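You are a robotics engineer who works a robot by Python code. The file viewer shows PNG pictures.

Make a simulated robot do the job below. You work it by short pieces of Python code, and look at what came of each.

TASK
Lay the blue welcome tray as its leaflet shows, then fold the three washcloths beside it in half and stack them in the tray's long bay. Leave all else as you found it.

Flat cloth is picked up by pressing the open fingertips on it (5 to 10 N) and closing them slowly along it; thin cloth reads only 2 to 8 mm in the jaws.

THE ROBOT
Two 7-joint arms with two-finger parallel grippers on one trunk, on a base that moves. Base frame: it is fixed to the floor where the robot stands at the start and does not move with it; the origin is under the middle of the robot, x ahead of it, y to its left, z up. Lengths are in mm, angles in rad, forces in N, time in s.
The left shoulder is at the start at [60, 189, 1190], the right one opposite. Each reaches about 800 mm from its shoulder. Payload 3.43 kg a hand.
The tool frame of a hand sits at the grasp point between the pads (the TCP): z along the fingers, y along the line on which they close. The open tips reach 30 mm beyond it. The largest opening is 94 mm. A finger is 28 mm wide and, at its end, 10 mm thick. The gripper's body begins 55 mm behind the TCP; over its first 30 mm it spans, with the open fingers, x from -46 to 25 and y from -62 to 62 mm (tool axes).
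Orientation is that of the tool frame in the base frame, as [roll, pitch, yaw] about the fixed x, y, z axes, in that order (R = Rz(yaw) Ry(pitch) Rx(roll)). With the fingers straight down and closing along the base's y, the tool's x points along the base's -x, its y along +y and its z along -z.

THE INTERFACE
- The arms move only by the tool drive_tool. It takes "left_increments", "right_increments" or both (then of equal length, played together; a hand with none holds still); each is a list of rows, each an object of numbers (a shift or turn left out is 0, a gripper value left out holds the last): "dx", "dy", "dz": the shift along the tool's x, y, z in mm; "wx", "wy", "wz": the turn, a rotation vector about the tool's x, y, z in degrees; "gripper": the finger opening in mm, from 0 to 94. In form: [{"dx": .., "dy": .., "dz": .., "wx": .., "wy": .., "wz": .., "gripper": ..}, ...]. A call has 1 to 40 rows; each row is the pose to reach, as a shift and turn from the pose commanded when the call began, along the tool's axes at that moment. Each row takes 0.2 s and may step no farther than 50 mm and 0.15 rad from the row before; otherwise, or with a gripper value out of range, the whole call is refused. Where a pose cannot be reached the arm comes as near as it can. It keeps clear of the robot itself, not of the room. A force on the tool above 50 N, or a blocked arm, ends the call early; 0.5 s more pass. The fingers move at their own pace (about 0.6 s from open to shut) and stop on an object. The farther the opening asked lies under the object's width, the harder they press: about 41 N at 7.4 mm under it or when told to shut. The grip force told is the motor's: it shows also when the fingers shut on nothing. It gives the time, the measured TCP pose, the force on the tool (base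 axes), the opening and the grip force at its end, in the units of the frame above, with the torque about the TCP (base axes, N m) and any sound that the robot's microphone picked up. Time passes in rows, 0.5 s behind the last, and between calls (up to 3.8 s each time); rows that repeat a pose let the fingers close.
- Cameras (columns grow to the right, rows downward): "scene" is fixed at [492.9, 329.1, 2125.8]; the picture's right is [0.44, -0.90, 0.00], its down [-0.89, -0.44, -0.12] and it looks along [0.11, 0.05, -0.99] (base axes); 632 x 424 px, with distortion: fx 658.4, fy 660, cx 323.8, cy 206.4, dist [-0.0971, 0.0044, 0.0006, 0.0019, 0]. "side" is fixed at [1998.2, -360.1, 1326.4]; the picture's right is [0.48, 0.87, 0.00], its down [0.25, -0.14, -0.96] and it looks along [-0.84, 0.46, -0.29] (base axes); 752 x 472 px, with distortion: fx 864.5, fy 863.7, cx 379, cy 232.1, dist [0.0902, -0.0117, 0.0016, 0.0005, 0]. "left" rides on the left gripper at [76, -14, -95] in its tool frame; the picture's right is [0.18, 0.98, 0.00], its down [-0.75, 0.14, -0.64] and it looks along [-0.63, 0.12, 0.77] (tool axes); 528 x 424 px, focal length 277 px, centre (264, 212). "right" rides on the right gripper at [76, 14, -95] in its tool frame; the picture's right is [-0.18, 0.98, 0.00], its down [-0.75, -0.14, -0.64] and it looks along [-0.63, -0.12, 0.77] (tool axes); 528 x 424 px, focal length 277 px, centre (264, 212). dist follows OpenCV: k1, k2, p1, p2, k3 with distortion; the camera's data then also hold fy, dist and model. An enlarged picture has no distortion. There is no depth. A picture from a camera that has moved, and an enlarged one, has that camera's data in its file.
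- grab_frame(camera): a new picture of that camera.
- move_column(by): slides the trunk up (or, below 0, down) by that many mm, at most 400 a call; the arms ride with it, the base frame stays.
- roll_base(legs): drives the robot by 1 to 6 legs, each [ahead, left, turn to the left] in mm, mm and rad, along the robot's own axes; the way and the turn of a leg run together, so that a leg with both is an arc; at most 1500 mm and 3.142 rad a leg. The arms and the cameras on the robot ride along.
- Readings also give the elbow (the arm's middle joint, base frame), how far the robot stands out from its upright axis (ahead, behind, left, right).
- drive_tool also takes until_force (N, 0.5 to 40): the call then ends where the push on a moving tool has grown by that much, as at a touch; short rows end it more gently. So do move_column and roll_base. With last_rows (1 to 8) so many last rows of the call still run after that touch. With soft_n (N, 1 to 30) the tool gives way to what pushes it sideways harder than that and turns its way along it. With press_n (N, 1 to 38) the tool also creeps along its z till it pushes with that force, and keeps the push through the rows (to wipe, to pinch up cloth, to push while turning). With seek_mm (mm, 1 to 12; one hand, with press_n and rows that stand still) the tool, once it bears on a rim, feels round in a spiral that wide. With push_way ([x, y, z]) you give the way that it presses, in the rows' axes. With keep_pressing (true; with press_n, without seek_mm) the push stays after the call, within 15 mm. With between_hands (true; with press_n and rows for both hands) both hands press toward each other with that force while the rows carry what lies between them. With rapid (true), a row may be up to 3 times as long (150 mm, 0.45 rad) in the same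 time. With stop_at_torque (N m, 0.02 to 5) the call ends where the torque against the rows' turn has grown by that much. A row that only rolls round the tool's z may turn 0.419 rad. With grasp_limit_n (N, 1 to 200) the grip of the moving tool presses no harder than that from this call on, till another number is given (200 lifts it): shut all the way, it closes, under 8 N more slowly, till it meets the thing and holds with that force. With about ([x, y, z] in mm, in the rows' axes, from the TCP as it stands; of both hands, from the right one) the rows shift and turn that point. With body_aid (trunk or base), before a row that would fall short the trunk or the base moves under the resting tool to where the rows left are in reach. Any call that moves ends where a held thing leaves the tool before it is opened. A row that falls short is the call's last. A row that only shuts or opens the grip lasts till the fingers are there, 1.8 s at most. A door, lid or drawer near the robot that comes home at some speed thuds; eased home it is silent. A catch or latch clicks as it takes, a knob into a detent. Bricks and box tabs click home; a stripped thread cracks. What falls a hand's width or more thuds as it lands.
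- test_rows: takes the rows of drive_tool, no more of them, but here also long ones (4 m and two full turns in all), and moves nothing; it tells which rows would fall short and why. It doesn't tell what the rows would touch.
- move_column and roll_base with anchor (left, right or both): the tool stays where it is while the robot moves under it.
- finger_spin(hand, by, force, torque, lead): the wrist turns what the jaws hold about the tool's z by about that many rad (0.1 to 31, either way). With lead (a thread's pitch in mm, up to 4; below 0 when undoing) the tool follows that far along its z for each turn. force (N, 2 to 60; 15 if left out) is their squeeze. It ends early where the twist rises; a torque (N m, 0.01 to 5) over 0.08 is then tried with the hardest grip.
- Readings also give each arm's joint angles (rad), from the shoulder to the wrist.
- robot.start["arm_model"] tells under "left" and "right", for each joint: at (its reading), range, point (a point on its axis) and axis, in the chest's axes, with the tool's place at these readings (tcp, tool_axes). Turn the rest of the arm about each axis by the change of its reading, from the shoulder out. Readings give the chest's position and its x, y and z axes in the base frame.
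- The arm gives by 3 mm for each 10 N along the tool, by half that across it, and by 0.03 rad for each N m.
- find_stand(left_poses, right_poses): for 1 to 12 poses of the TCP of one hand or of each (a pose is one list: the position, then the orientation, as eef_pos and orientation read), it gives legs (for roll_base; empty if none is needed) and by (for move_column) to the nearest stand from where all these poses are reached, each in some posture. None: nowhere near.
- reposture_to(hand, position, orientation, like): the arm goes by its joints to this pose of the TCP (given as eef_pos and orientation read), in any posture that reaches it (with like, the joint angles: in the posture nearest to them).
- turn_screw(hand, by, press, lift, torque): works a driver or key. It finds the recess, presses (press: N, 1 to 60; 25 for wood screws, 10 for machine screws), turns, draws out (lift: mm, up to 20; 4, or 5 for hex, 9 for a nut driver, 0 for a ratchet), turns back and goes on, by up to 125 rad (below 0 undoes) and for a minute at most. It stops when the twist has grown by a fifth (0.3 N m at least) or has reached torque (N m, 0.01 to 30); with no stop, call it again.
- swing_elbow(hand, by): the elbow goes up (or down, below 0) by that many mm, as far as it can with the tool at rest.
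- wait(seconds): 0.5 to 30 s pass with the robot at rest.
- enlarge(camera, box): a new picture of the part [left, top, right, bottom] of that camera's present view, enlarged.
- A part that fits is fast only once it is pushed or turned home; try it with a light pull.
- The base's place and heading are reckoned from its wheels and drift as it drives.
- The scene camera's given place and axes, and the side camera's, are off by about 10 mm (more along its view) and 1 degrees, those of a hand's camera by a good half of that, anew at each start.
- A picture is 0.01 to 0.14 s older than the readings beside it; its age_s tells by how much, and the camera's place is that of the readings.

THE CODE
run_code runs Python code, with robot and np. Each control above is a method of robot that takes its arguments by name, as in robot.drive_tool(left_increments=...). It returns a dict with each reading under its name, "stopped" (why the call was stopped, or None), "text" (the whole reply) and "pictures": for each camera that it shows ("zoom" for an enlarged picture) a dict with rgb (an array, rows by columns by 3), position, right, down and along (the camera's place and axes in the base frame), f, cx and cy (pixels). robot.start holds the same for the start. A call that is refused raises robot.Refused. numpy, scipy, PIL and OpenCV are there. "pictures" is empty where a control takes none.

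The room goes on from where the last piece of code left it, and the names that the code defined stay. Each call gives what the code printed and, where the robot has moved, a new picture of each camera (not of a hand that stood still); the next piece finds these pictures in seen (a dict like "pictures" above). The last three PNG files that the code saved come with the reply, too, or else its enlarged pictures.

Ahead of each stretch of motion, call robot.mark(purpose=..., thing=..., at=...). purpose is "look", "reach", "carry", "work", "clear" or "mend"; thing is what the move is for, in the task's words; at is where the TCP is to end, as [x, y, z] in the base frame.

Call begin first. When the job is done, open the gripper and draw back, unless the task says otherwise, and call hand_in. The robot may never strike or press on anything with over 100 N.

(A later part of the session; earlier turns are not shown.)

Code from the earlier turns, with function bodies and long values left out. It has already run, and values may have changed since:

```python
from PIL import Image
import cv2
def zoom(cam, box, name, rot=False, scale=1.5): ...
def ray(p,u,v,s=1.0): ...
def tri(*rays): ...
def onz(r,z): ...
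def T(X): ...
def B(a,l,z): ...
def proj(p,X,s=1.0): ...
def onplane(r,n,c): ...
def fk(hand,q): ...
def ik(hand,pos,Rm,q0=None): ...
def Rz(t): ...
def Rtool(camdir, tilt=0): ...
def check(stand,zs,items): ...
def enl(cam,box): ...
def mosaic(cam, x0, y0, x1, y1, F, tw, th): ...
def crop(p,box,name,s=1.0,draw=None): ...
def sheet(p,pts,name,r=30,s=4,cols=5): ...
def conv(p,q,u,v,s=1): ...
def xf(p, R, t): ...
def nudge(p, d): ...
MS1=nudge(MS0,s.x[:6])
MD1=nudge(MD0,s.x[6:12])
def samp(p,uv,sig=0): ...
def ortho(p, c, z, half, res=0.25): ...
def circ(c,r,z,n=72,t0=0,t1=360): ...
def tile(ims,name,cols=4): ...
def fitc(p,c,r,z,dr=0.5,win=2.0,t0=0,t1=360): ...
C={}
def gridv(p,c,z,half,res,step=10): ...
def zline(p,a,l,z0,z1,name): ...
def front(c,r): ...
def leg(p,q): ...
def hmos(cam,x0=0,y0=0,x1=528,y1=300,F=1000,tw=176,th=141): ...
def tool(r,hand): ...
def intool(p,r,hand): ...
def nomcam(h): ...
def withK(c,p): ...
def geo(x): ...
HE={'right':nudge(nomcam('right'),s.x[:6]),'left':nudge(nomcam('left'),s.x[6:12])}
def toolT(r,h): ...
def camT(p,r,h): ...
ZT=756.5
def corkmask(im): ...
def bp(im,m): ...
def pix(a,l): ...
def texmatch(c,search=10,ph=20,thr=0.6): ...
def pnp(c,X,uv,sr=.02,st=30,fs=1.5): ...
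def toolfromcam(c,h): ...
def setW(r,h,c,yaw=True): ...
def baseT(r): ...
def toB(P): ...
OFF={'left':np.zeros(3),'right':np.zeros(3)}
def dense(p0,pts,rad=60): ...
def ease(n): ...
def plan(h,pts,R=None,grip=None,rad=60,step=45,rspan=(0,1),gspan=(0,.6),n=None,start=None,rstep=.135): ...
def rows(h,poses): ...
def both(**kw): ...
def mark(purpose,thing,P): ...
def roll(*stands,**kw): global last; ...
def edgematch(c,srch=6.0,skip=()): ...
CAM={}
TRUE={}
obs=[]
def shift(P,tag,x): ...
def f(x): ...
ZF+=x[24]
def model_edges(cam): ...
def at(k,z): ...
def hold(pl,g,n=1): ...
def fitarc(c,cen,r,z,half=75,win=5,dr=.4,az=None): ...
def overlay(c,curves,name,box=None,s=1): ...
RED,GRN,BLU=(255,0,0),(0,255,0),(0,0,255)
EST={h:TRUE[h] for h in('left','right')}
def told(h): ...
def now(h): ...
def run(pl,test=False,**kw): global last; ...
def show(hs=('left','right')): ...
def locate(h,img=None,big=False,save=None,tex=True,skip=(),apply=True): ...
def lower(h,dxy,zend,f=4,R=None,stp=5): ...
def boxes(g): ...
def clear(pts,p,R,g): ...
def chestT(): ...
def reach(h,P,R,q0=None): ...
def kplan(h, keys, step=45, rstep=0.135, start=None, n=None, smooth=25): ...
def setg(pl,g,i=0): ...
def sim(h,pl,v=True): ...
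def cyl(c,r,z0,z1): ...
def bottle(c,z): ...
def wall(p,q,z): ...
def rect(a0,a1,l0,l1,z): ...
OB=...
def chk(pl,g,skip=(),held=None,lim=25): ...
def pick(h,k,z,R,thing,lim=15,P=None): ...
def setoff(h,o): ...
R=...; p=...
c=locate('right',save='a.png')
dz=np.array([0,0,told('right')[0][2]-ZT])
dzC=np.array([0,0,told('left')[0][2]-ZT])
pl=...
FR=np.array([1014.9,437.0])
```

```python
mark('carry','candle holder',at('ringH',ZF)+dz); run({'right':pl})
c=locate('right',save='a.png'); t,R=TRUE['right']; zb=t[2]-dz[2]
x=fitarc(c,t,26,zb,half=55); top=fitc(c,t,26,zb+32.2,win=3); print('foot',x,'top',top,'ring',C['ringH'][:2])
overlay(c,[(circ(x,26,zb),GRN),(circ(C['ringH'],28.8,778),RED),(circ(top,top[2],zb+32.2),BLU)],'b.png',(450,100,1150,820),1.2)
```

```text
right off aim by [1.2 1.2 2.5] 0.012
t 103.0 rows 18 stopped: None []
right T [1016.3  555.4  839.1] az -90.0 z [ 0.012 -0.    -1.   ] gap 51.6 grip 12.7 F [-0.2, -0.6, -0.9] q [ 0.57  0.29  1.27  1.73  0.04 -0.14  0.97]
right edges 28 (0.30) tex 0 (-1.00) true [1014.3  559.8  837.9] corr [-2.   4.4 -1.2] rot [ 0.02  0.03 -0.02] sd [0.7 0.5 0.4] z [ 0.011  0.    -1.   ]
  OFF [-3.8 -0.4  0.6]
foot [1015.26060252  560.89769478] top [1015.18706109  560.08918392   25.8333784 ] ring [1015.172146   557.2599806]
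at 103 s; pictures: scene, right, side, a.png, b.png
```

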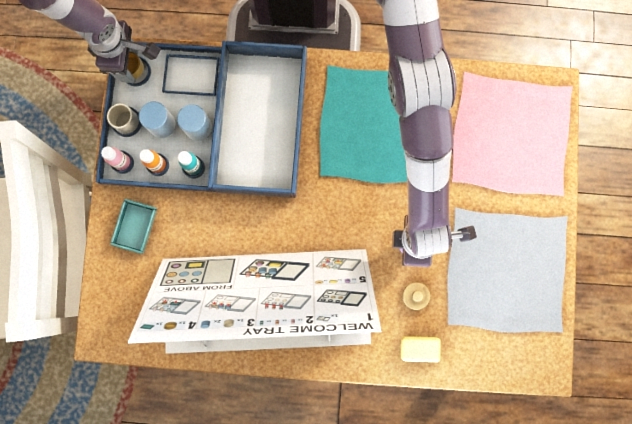

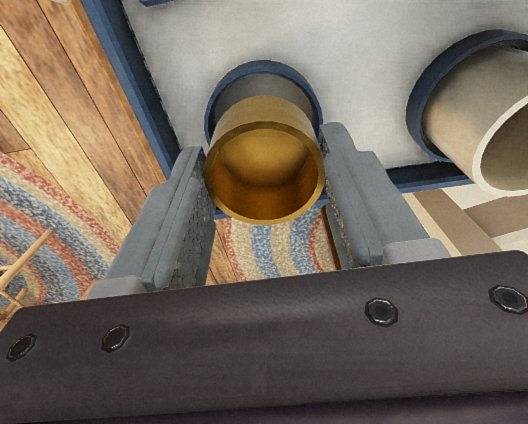

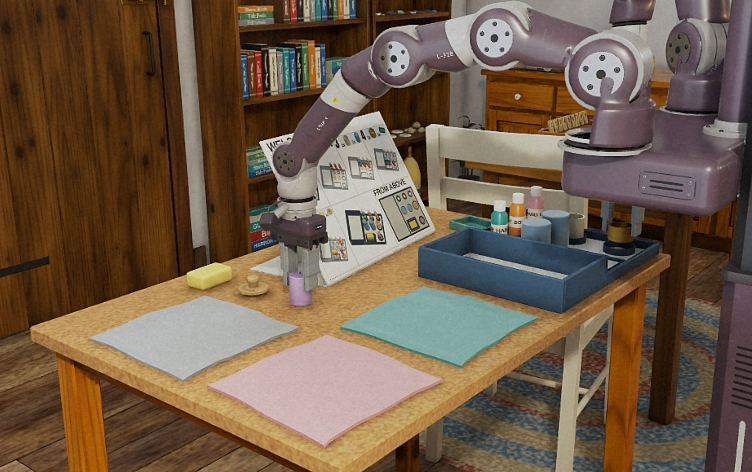

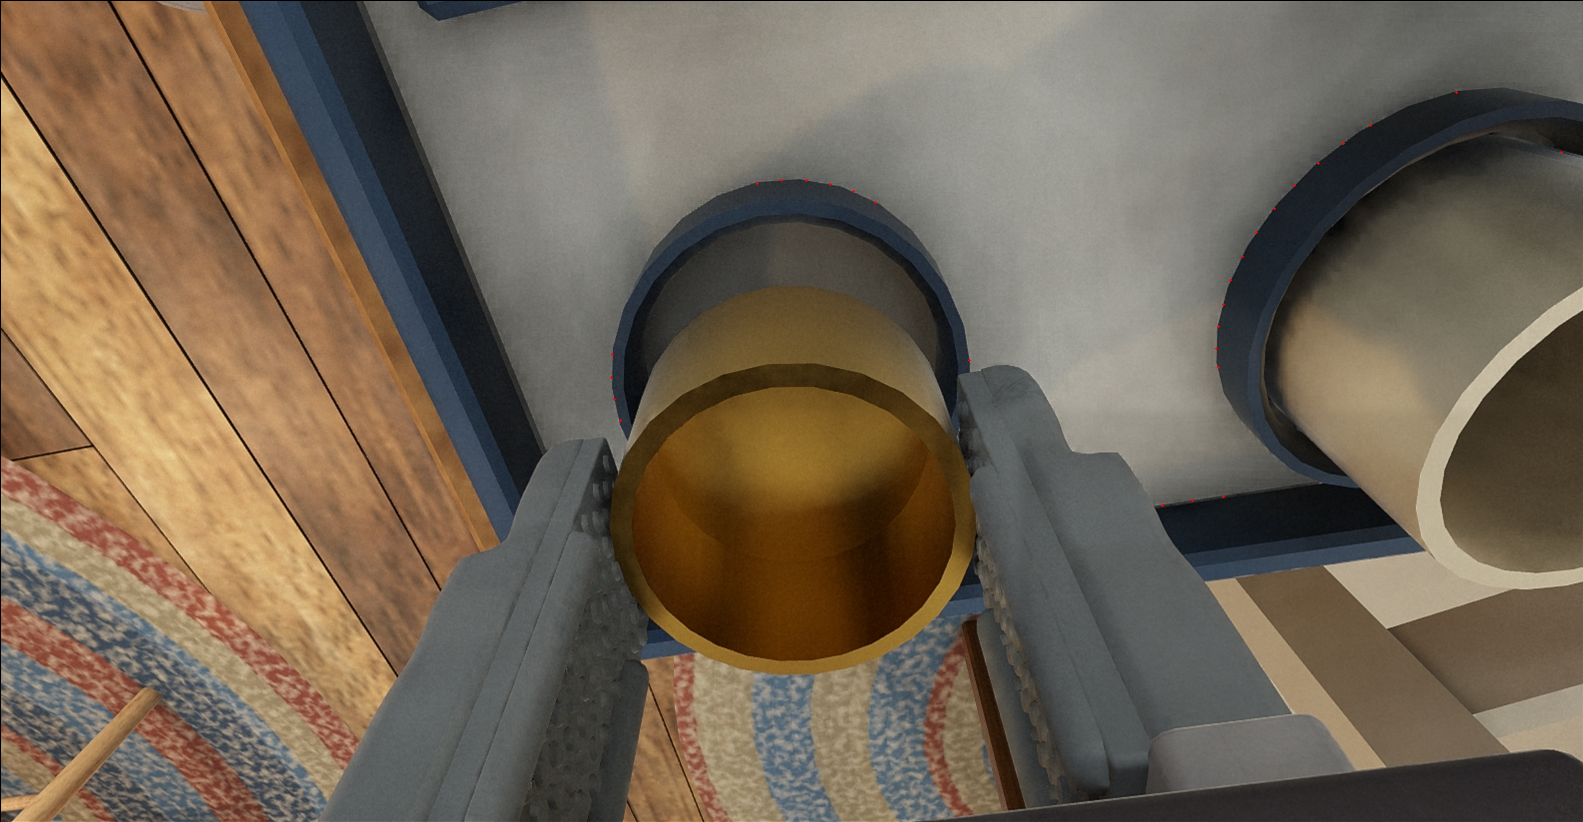

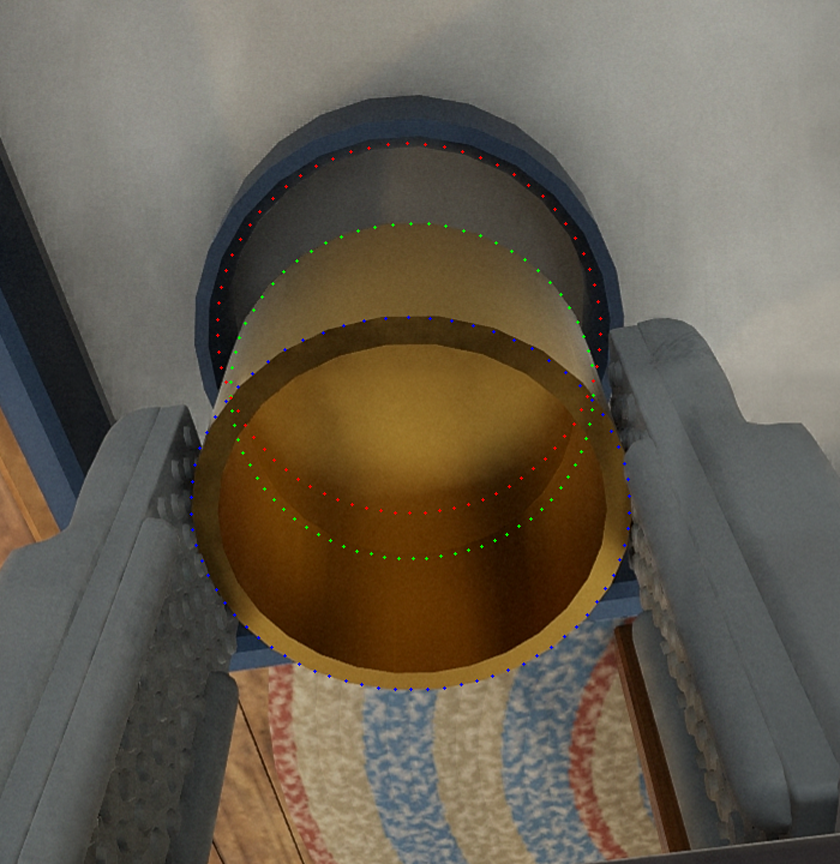

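```python
lower('right',C['ringH'][:2]-(x+top[:2])/2,ZF+dz[2]-4); gap=told('right')[0][2]-dz[2]-ZF; print('foot over floor',gap)
DP=np.array([682.4,523.9]); DAZ=-11.2
if abs(gap)<2.5:
    OB['holder']=cyl(C['ringH'],26,ZF,797); p,R=now('right')
    pl=plan('right',[p+[0,0,65],(900,545,935),(760,530,935),np.r_[DP,895],np.r_[DP,845]],Rtool(DAZ),rad=[30,60,50,40],rspan=(.25,.85),grip=90,gspan=(.3,1)); chk(pl,90); chk(pl[:4],66); run({'right':pl},test=True)
```

```text
right off aim by [-0.5 -0.4  4.6] 0.001
t 104.9 rows 7 stopped: stopped in row 7 (right hand): the force on the tool changed by as much as was asked; the commanded pose now lies on the row's line, as far along as the tool got ["stopped in row 7 (right hand): the force on the tool changed by as much as was asked; the commanded pose now lies on the row's line, as far along as the tool got"]
right T [1013.7  556.1  812.8] az -90.0 z [ 0.012 -0.    -1.   ] gap 51.6 grip 12.1 F [0.1, -0.2, -1.1] q [ 0.55  0.39  1.3   1.64  0.03 -0.18  0.99]
foot over floor 0.6288482561712954
clearance {'low': (15.1, 0), 'ringH': (22.0, 0), 'jar': (21.8, 0), 'holder': (17.9, 0)}
clearance {'low': (19.2, 0), 'ringH': (17.8, 0), 'holder': (5.9, 0)}
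17 rows: every row is in reach
at 105 s; pictures: scene, right, side
```

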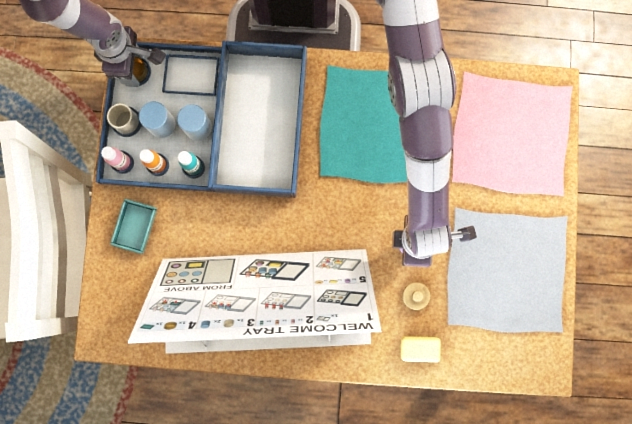

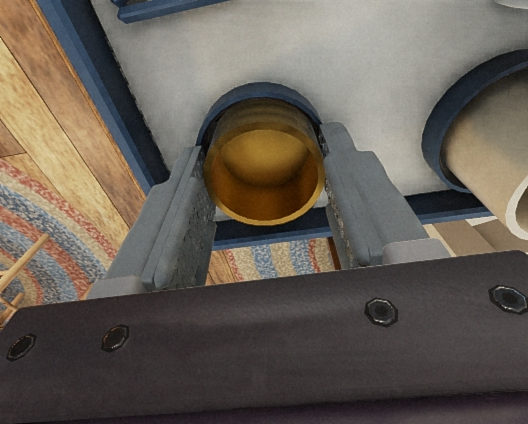

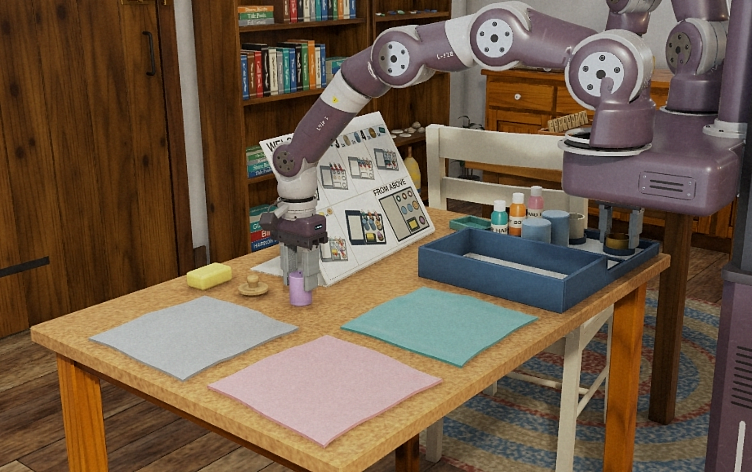

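```python
mark('clear','candle holder',p+[0,0,30]); run({'right':[(p,R,66)]})
mark('reach','soap dish',np.r_[DP,797]); run({'right':pl})
c=locate('right',save='a.png')
def rectc(c,az,ha,hl,z,n=25):
    u=np.array([np.cos(np.radians(az)),np.sin(np.radians(az))]);v=np.array([-u[1],u[0]]); K=[np.array(c[:2])+i*ha*u+j*hl*v for i,j in((1,1),(1,-1),(-1,-1),(-1,1),(1,1))]
    return np.vstack([np.linspace((*K[i],z),(*K[i+1],z),n) for i in range(4)])
overlay(c,[(rectc(DP,DAZ,50,35,ZT),RED),(rectc(DP,DAZ,50,35,775),BLU),(rectc(DP,DAZ,44,29,775),GRN)],'b.png',(450,0,1150,750),1.2)
chk(plan('right',[np.r_[DP,797]],Rtool(DAZ),step=15),90)
```

```text
t 105.8 rows 1 stopped: None []
right T [1012.9  555.5  812.6] az -90.0 z [ 0.012  0.002 -1.   ] gap 66.4 grip 0.1 F [-0.2, -0.2, 0.1] q [ 0.55  0.39  1.3   1.64  0.04 -0.18  1.  ]
t 109.6 rows 17 stopped: None []
right T [682.3 522.9 845.4] az -11.3 z [ 0.002 -0.008 -1.   ] gap 89.6 grip 0.1 F [-0.1, -0.3, -0.1] q [0.14 1.09 0.47 0.88 0.01 0.7  0.05]
right edges 0 (-1.00) tex 188 (0.32) true [683.3 521.2 847.3] corr [ 1.  -1.6  1.9] rot [0.23 0.27 0.  ] sd [0.1 0.2 0.1] z [-0.002 -0.004 -1.   ]
  OFF [-2.8 -2.1  2.5]
clearance {'orange': (24.4, 4), 'pink': (24.2, 5)}
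at 110 s; pictures: scene, right, side, a.png, b.png
```

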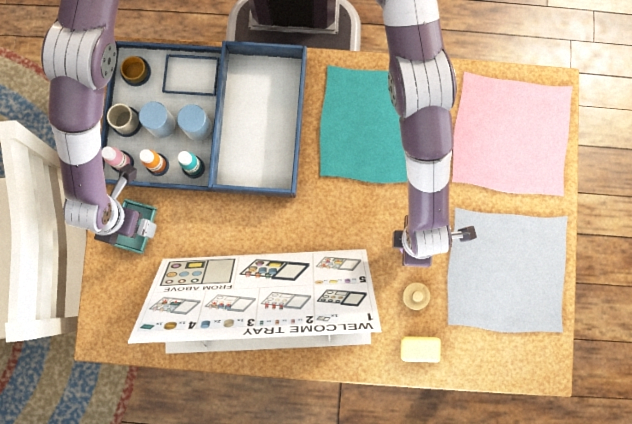

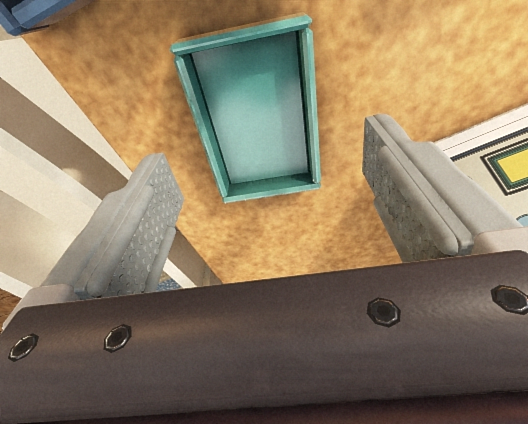

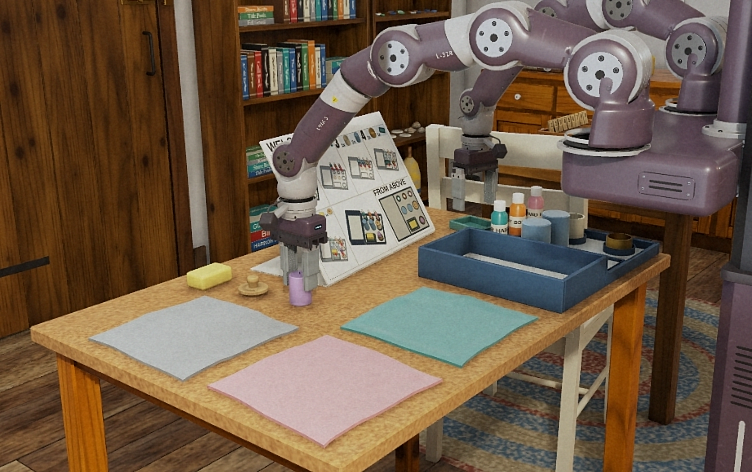

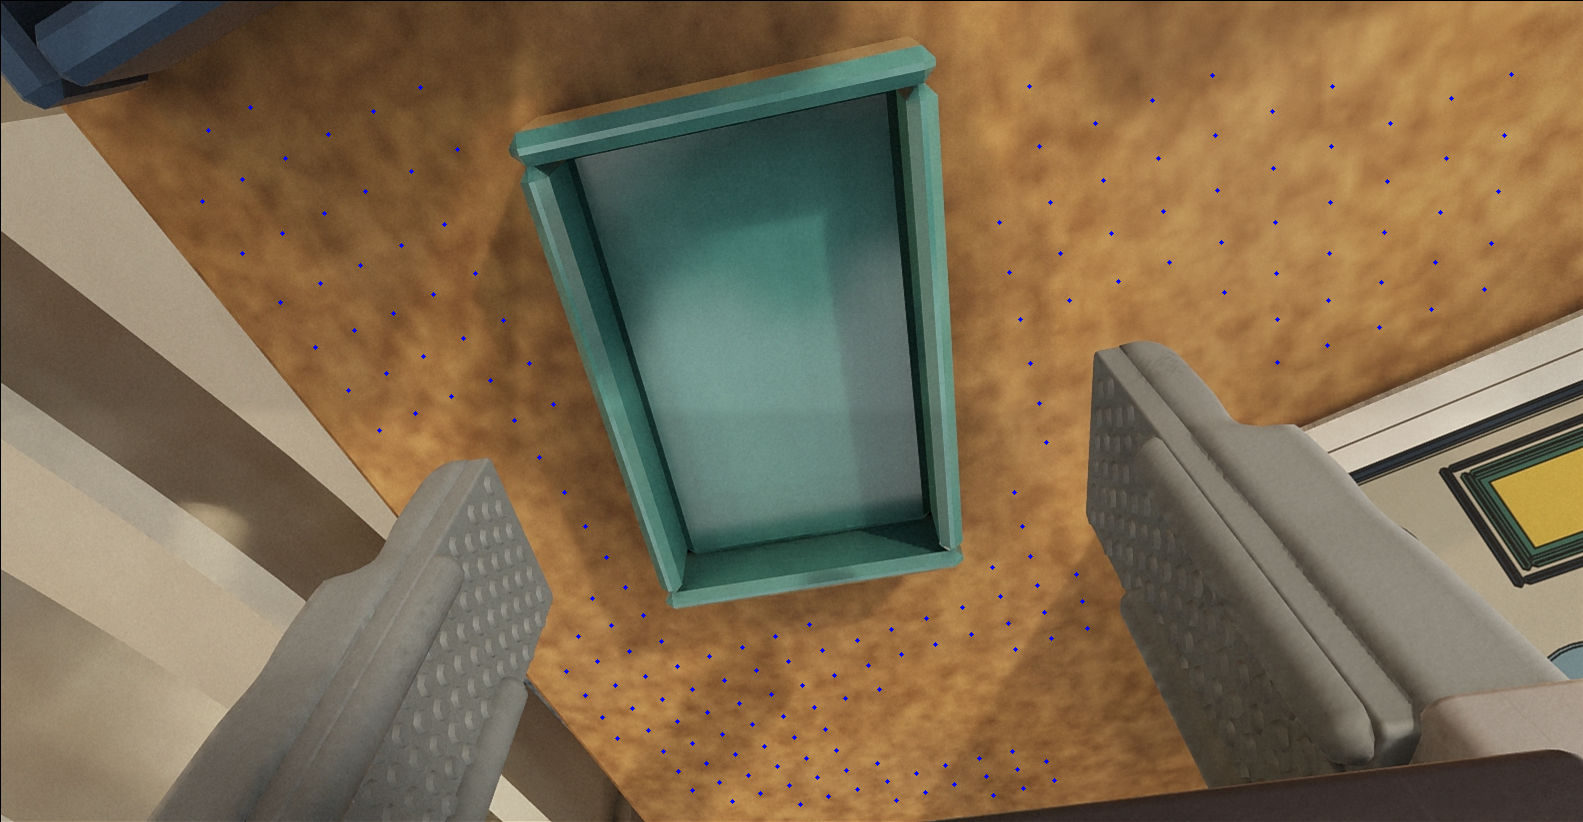

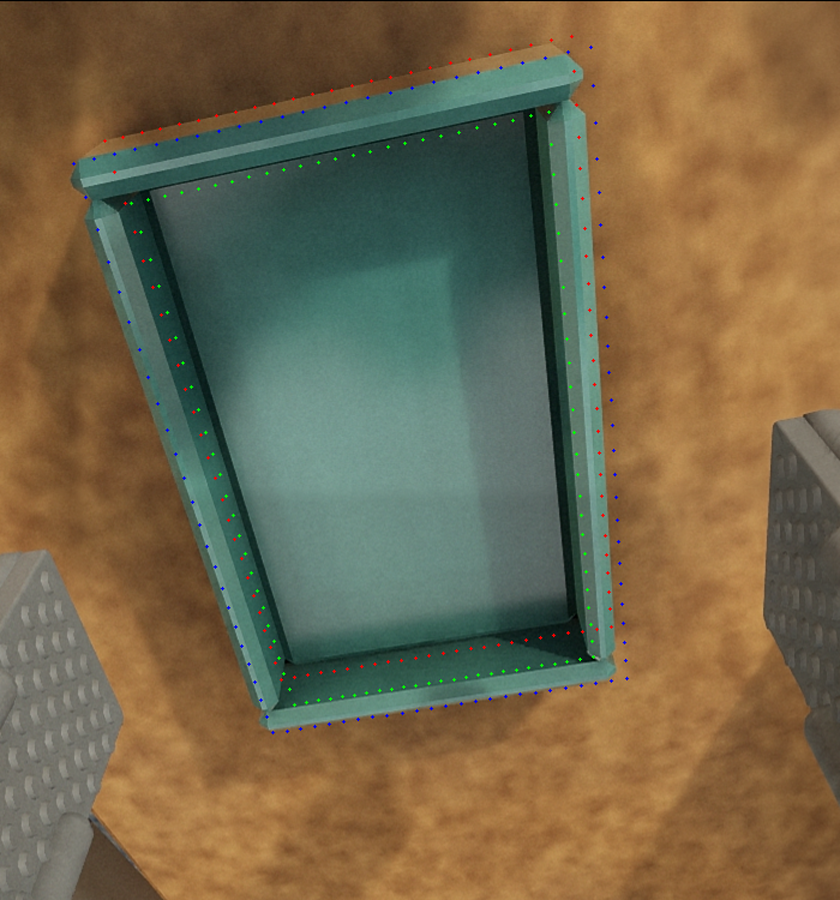

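```python
DP=np.array([682.6,524.7])
dz=pick('right','dish',796,Rtool(DAZ),'soap dish',P=np.r_[DP,796])
pl=plan('right',[np.r_[DP,905]+dz,np.array([880,470,897])+dz,np.r_[FR,860]+dz,np.r_[FR,785]+dz],Rtool(-90),rad=[60,60,45],rspan=(.2,.72))
def dishchk(pl,dzz,ha=50,hl=35):
    res={}
    for i,(p,R,g) in enumerate(pl):
        for k,Q in OB.items():
            q=(Q-p)@R; d=np.linalg.norm(np.maximum(np.maximum(np.array([-ha,-hl,dzz-25])-q,q-np.array([ha,hl,dzz])),0),axis=1).min()
            if d<res.get(k,(25,))[0]: res[k]=(round(d,1),i)
    print('load clearance',res)
chk(pl,69); dishchk(pl,dz[2]); run({'right':pl},test=True)
```

```text
t 112.5 rows 3 stopped: None []
right T [682.  524.9 795.9] az -10.8 z [ 0.002  0.001 -1.   ] gap 69.6 grip 12.2 F [0.5, -0.3, 0.1] q [ 0.15  1.28  0.42  0.76 -0.    0.68  0.05]
TCP above foot 39.43897068822719 xy [-0.6  0.2]
clearance {'pink': (24.7, 0), 'low': (15.3, 17)}
load clearance {'orange': (np.float64(24.2), 10), 'bay': (np.float64(20.0), 17), 'low': (np.float64(19.3), 17)}
18 rows: every row is in reach
at 113 s; pictures: scene, right, side
```

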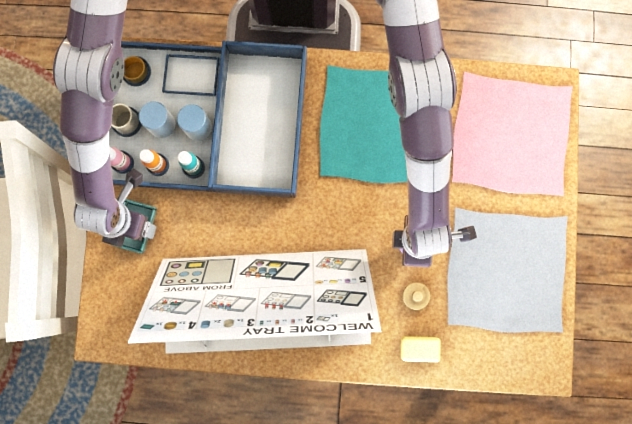

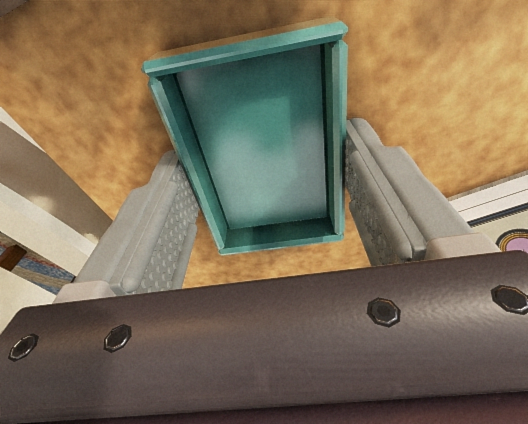

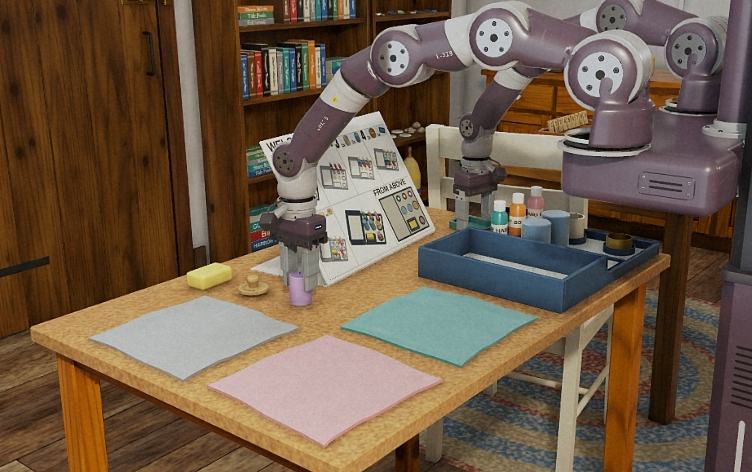

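```python
mark('carry','soap dish',np.r_[FR,ZF]+dz); run({'right':pl})
c=locate('right',save='a.png'); t,R=TRUE['right']; zb=t[2]-dz[2]; az=np.degrees(np.arctan2(R[1,0],R[0,0])); print(az)
overlay(c,[(rectc(t,az,49.3,34.5,zb+17),BLU),(rectc(t,az,49.3,34.5,zb),GRN),(rectc(FR,-90,52.7,37.7,771),RED)],'b.png',(350,0,1250,820),1.1)
sc=withK({k:MS1[k] for k in('position','right','down','along')},enl('scene',[135,30,245,110])); sdc=withK({k:MD1[k] for k in('position','right','down','along')},enl('side',[540,190,680,280]))
tile([cv2.resize(sc['rgb'],None,fx=1.1,fy=1.1),sdc['rgb']],'c.png',2)
```

```text
t 116.5 rows 18 stopped: None []
right T [1015.7  437.9  824.7] az -89.8 z [-0.     0.003 -1.   ] gap 69.6 grip 12.3 F [0.1, -0.2, -1.0] q [-0.09  0.37  1.29  1.79  0.01 -0.31  1.64]
right edges 21 (0.57) tex 0 (-1.00) true [1017.8  430.8  827.7] corr [ 2.1 -7.   3. ] rot [-0.01 -0.11  1.77] sd [1.1 1.4 0.7] z [ 0.001  0.003 -1.   ]
  OFF [-0.8 -9.1  5.5]
-88.06389601611646
at 116 s; pictures: scene, right, side, a.png, b.png, c.png
```

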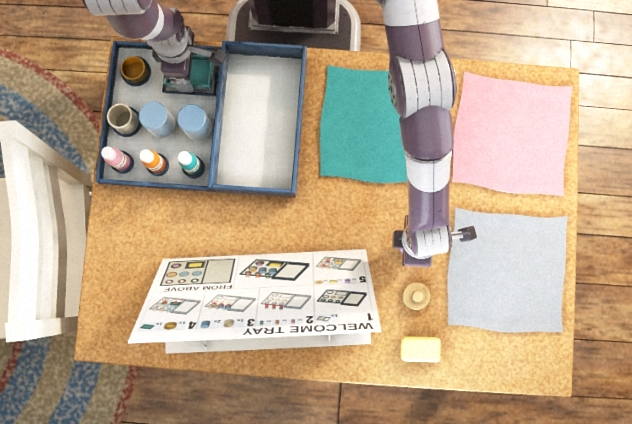

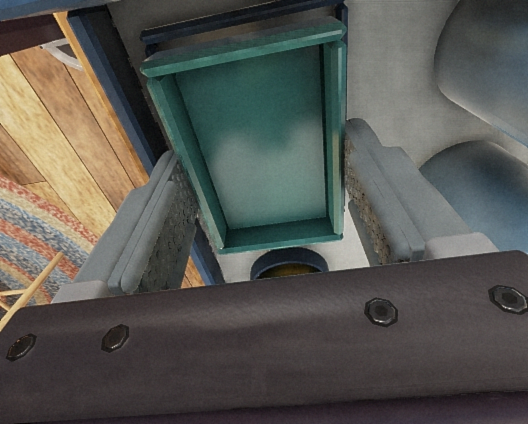

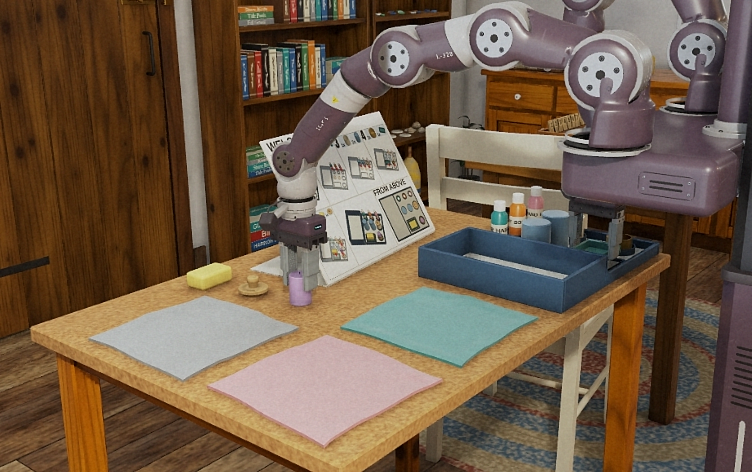

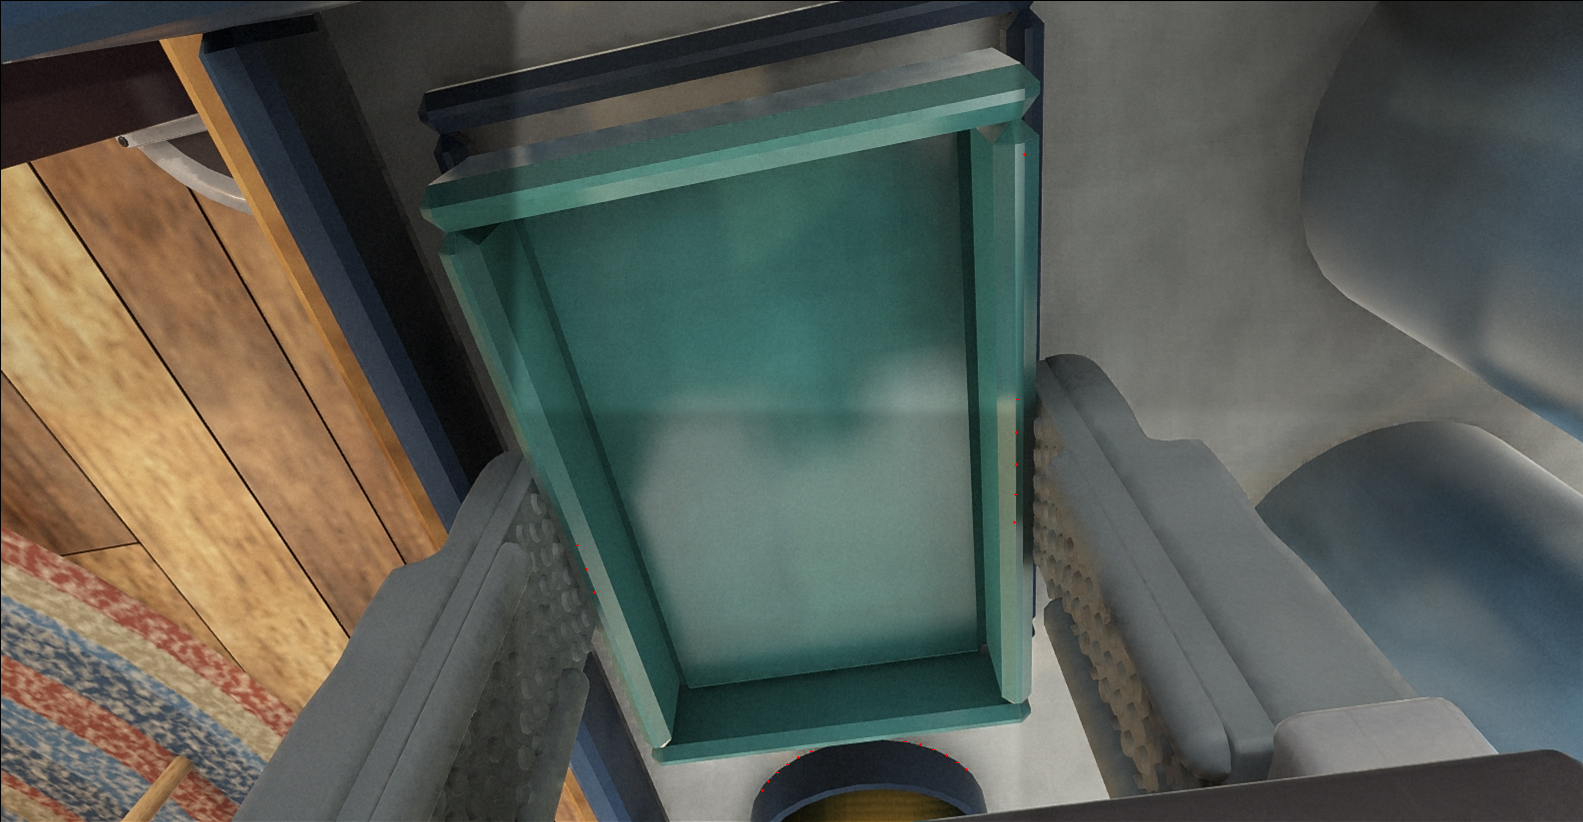

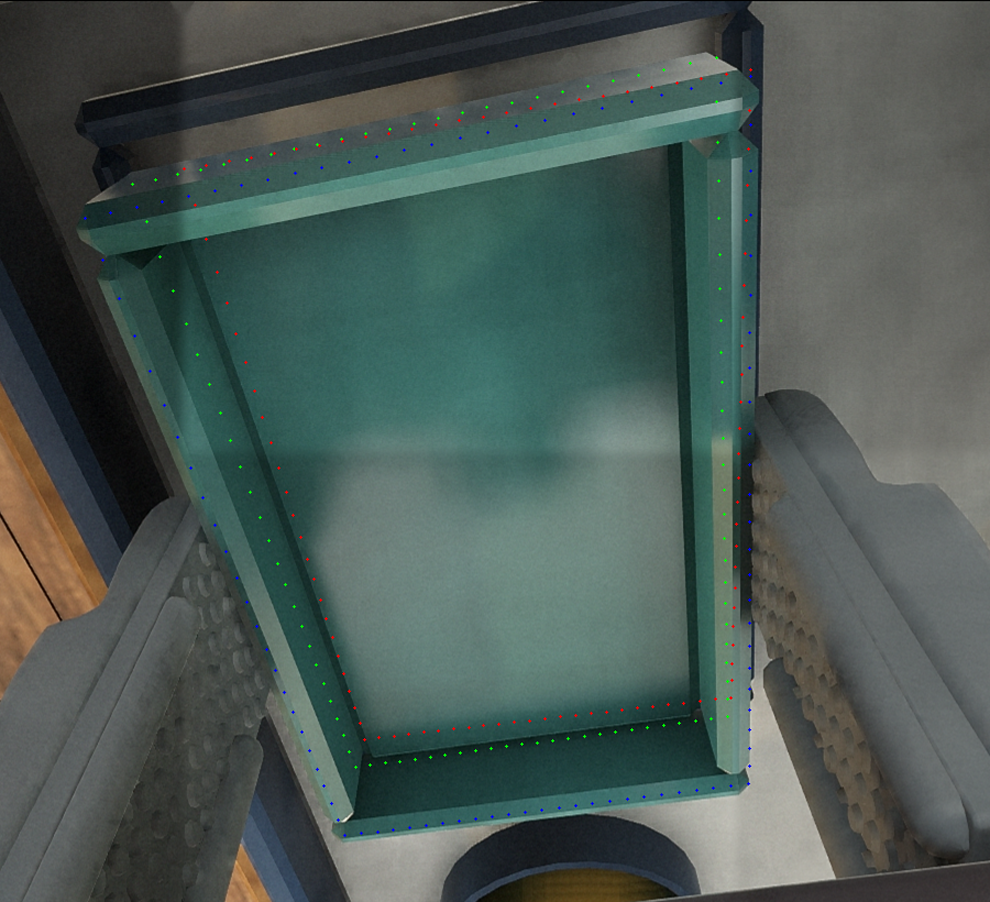

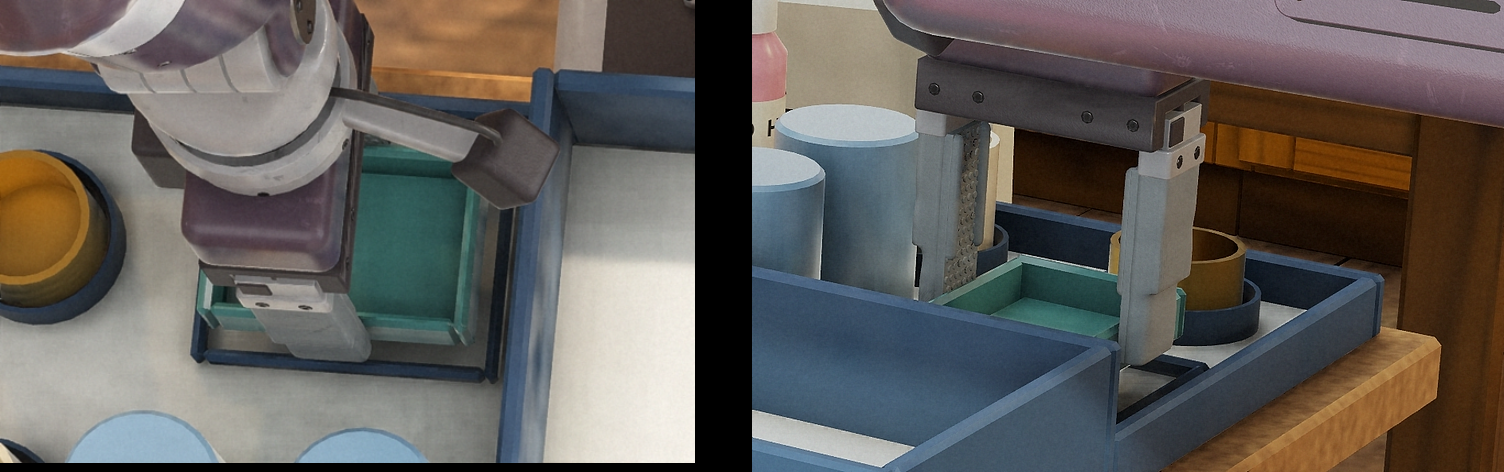

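```python
OFF['right']=np.array([-2.8,-2.1,2.5]); t,R=told('right'); EST['right']=(t,Rtool(-90))
# frame features in the hand picture, against the same features measured earlier from the left hand over the pegs
c=withK(xf(HE['right'],R,t),CAM['right'])
overlay(c,[(rectc(FR,-90,58,43,770),RED),(rectc(FR,-90,52.7,37.7,770),RED),(circ(C['ringH'],31.9,ZF),GRN),(circ(C['ringH'],29,778),GRN),(np.linspace((1068.1,370,ZF),(1068.1,600,ZF),80),GRN)],'b.png',(200,0,1250,820),1.1)
print(t)
tile([gridv(sc,(1015,437),802.5,(60,70),.2),gridv(sc,(1015,437),769,(60,70),.2)],'a.png',2)
```

```text
[1015.74563216  437.82728933  824.70537722]
at 116 s; pictures: b.png, a.png
```

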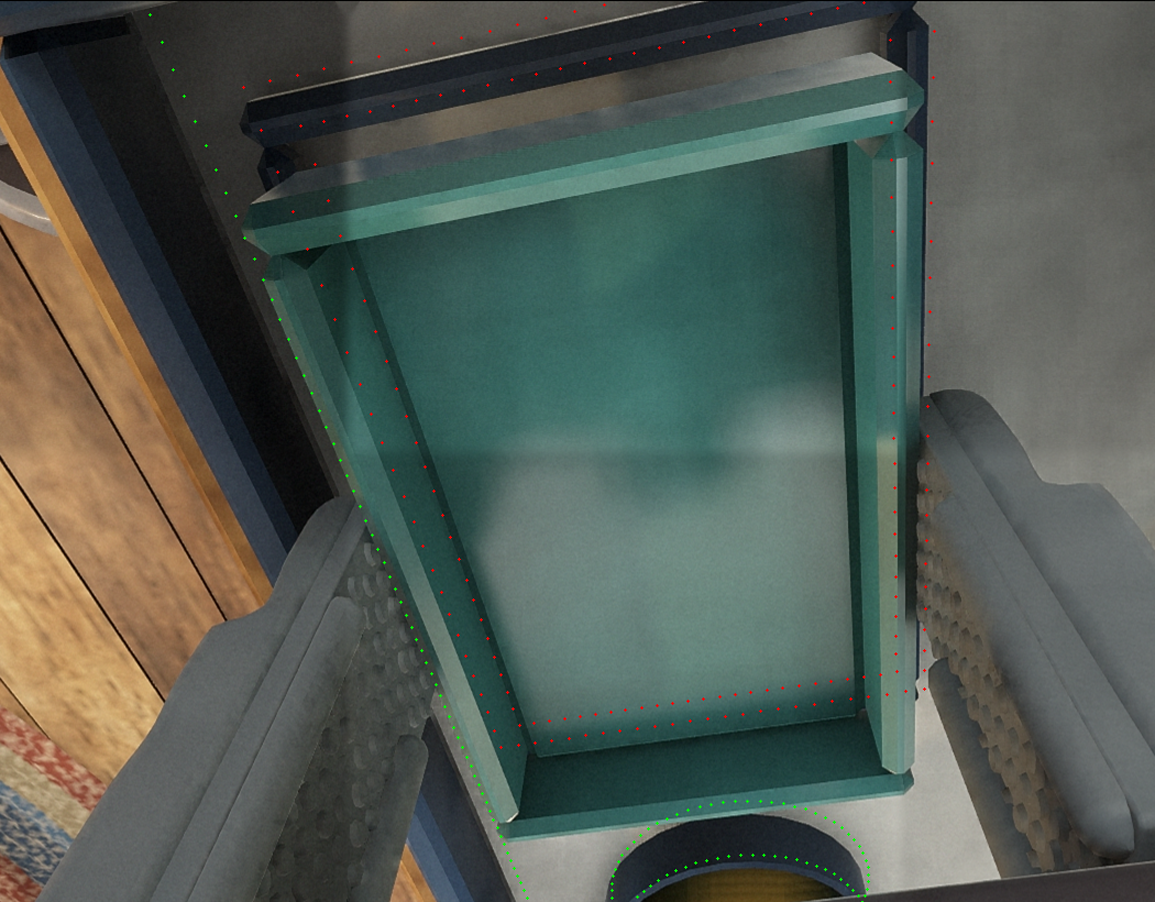

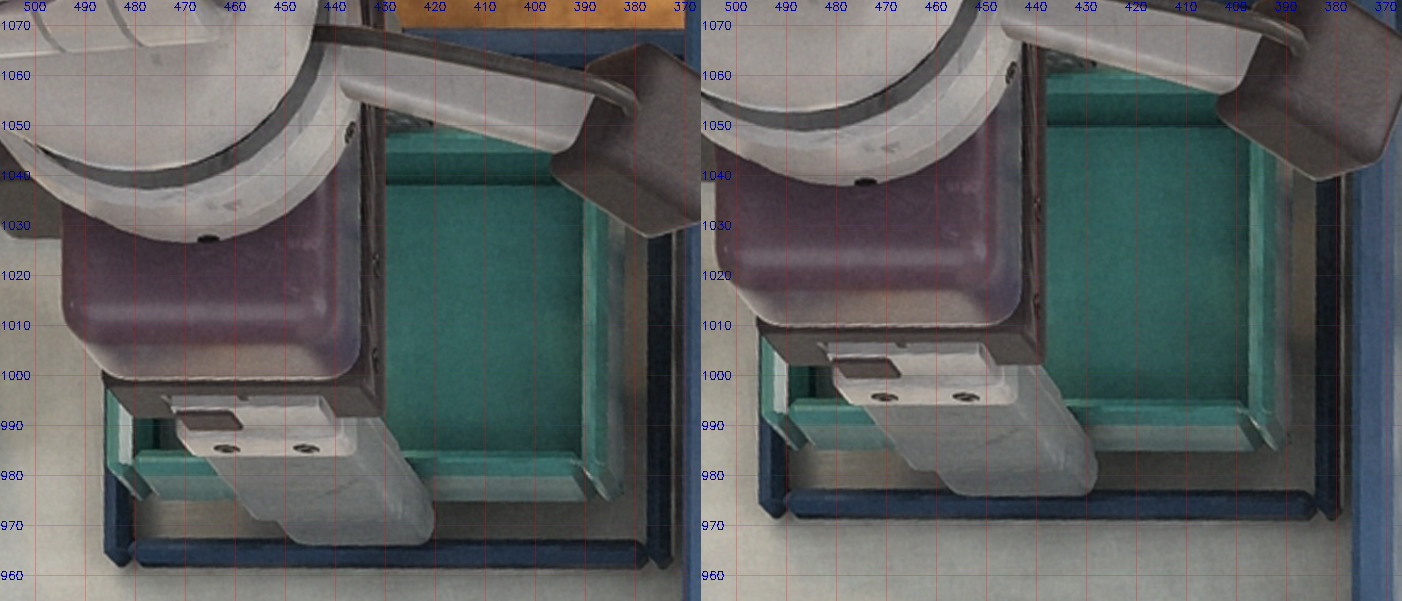

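```python
setoff('right',OFF['right']+[-1.3,-2.0,0])
lower('right',np.array([0.2,1.2]),ZF+dz[2]-4); gap=told('right')[0][2]-dz[2]-ZF; print('foot over floor',gap)
sc=withK({k:MS1[k] for k in('position','right','down','along')},enl('scene',[135,30,245,110]))
Image.fromarray(gridv(sc,(1015,437),775,(60,70),.2)).save('a.png')
```

```text
right off aim by [-0.6 -0.4  8.8] 0.004
t 118.1 rows 6 stopped: stopped in row 6 (right hand): the force on the tool changed by as much as was asked; the commanded pose now lies on the row's line, as far along as the tool got ["stopped in row 6 (right hand): the force on the tool changed by as much as was asked; the commanded pose now lies on the row's line, as far along as the tool got"]
right T [1014.   436.6  808.8] az -89.8 z [-0.002  0.003 -1.   ] gap 69.6 grip 12.4 F [0.0, 0.0, -0.8] q [-0.08  0.43  1.3   1.73  0.01 -0.32  1.64]
foot over floor 4.7718012684997575
at 118 s; pictures: scene, right, side, a.png
```

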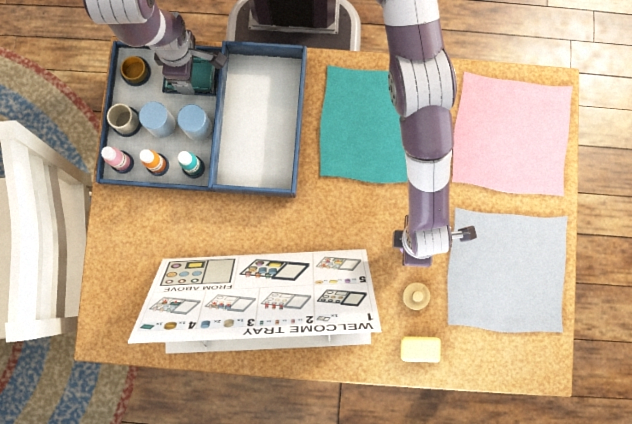

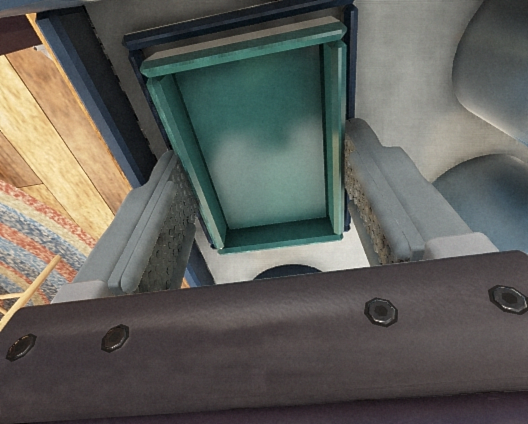

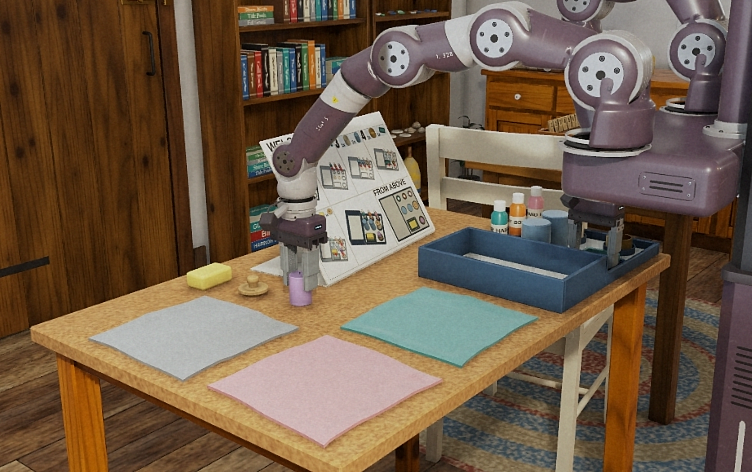

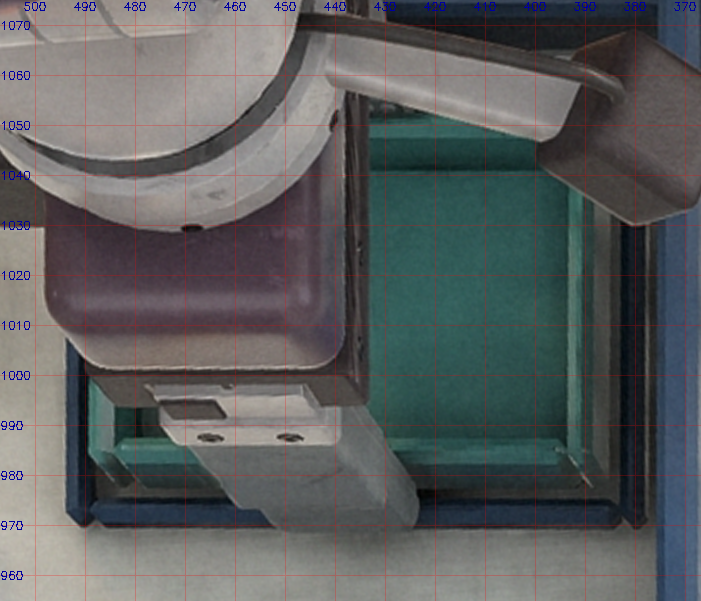

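```python
def fixed(cam,box): 
    M=MS1 if cam=='scene' else MD1; return withK({k:M[k] for k in('position','right','down','along')},enl(cam,box))
sdc=fixed('side',[550,195,676,274]); t,R=told('right')
S=np.array([[23.6,y,-62.3] for y in(-39,-21.4,21.4,39)]); F=np.array([[x,y,30] for x in(-13.5,13.5) for y in(-34.8,34.8)])
overlay(sdc,[(S@R.T+t,RED),(F@R.T+t,GRN)],'a.png',s=1.8)
c0=obs[1][0]
tile([gridv(c0,(975,480),z,(20,25),.1,5) for z in(769,773,777)]+[gridv(MS1,(975,480),z,(20,25),.1,5) for z in(769,773,777)],'b.png',3)
c=withK(xf(HE['right'],R,t),hmos('right',F=831,y1=270)); c['rgb']=(255*(c['rgb']/255.)**.6).astype(np.uint8)
overlay(c,[(circ(C['ringH'],31.9,ZF),GRN),(np.linspace((1068.1,370,ZF),(1068.1,600,ZF),80),GRN),(np.linspace((972.2,380,ZF),(972.2,494,ZF),40),GRN)],'c.png',(200,0,1250,820),1.1)
```

```text
at 118 s; pictures: a.png, b.png, c.png
```

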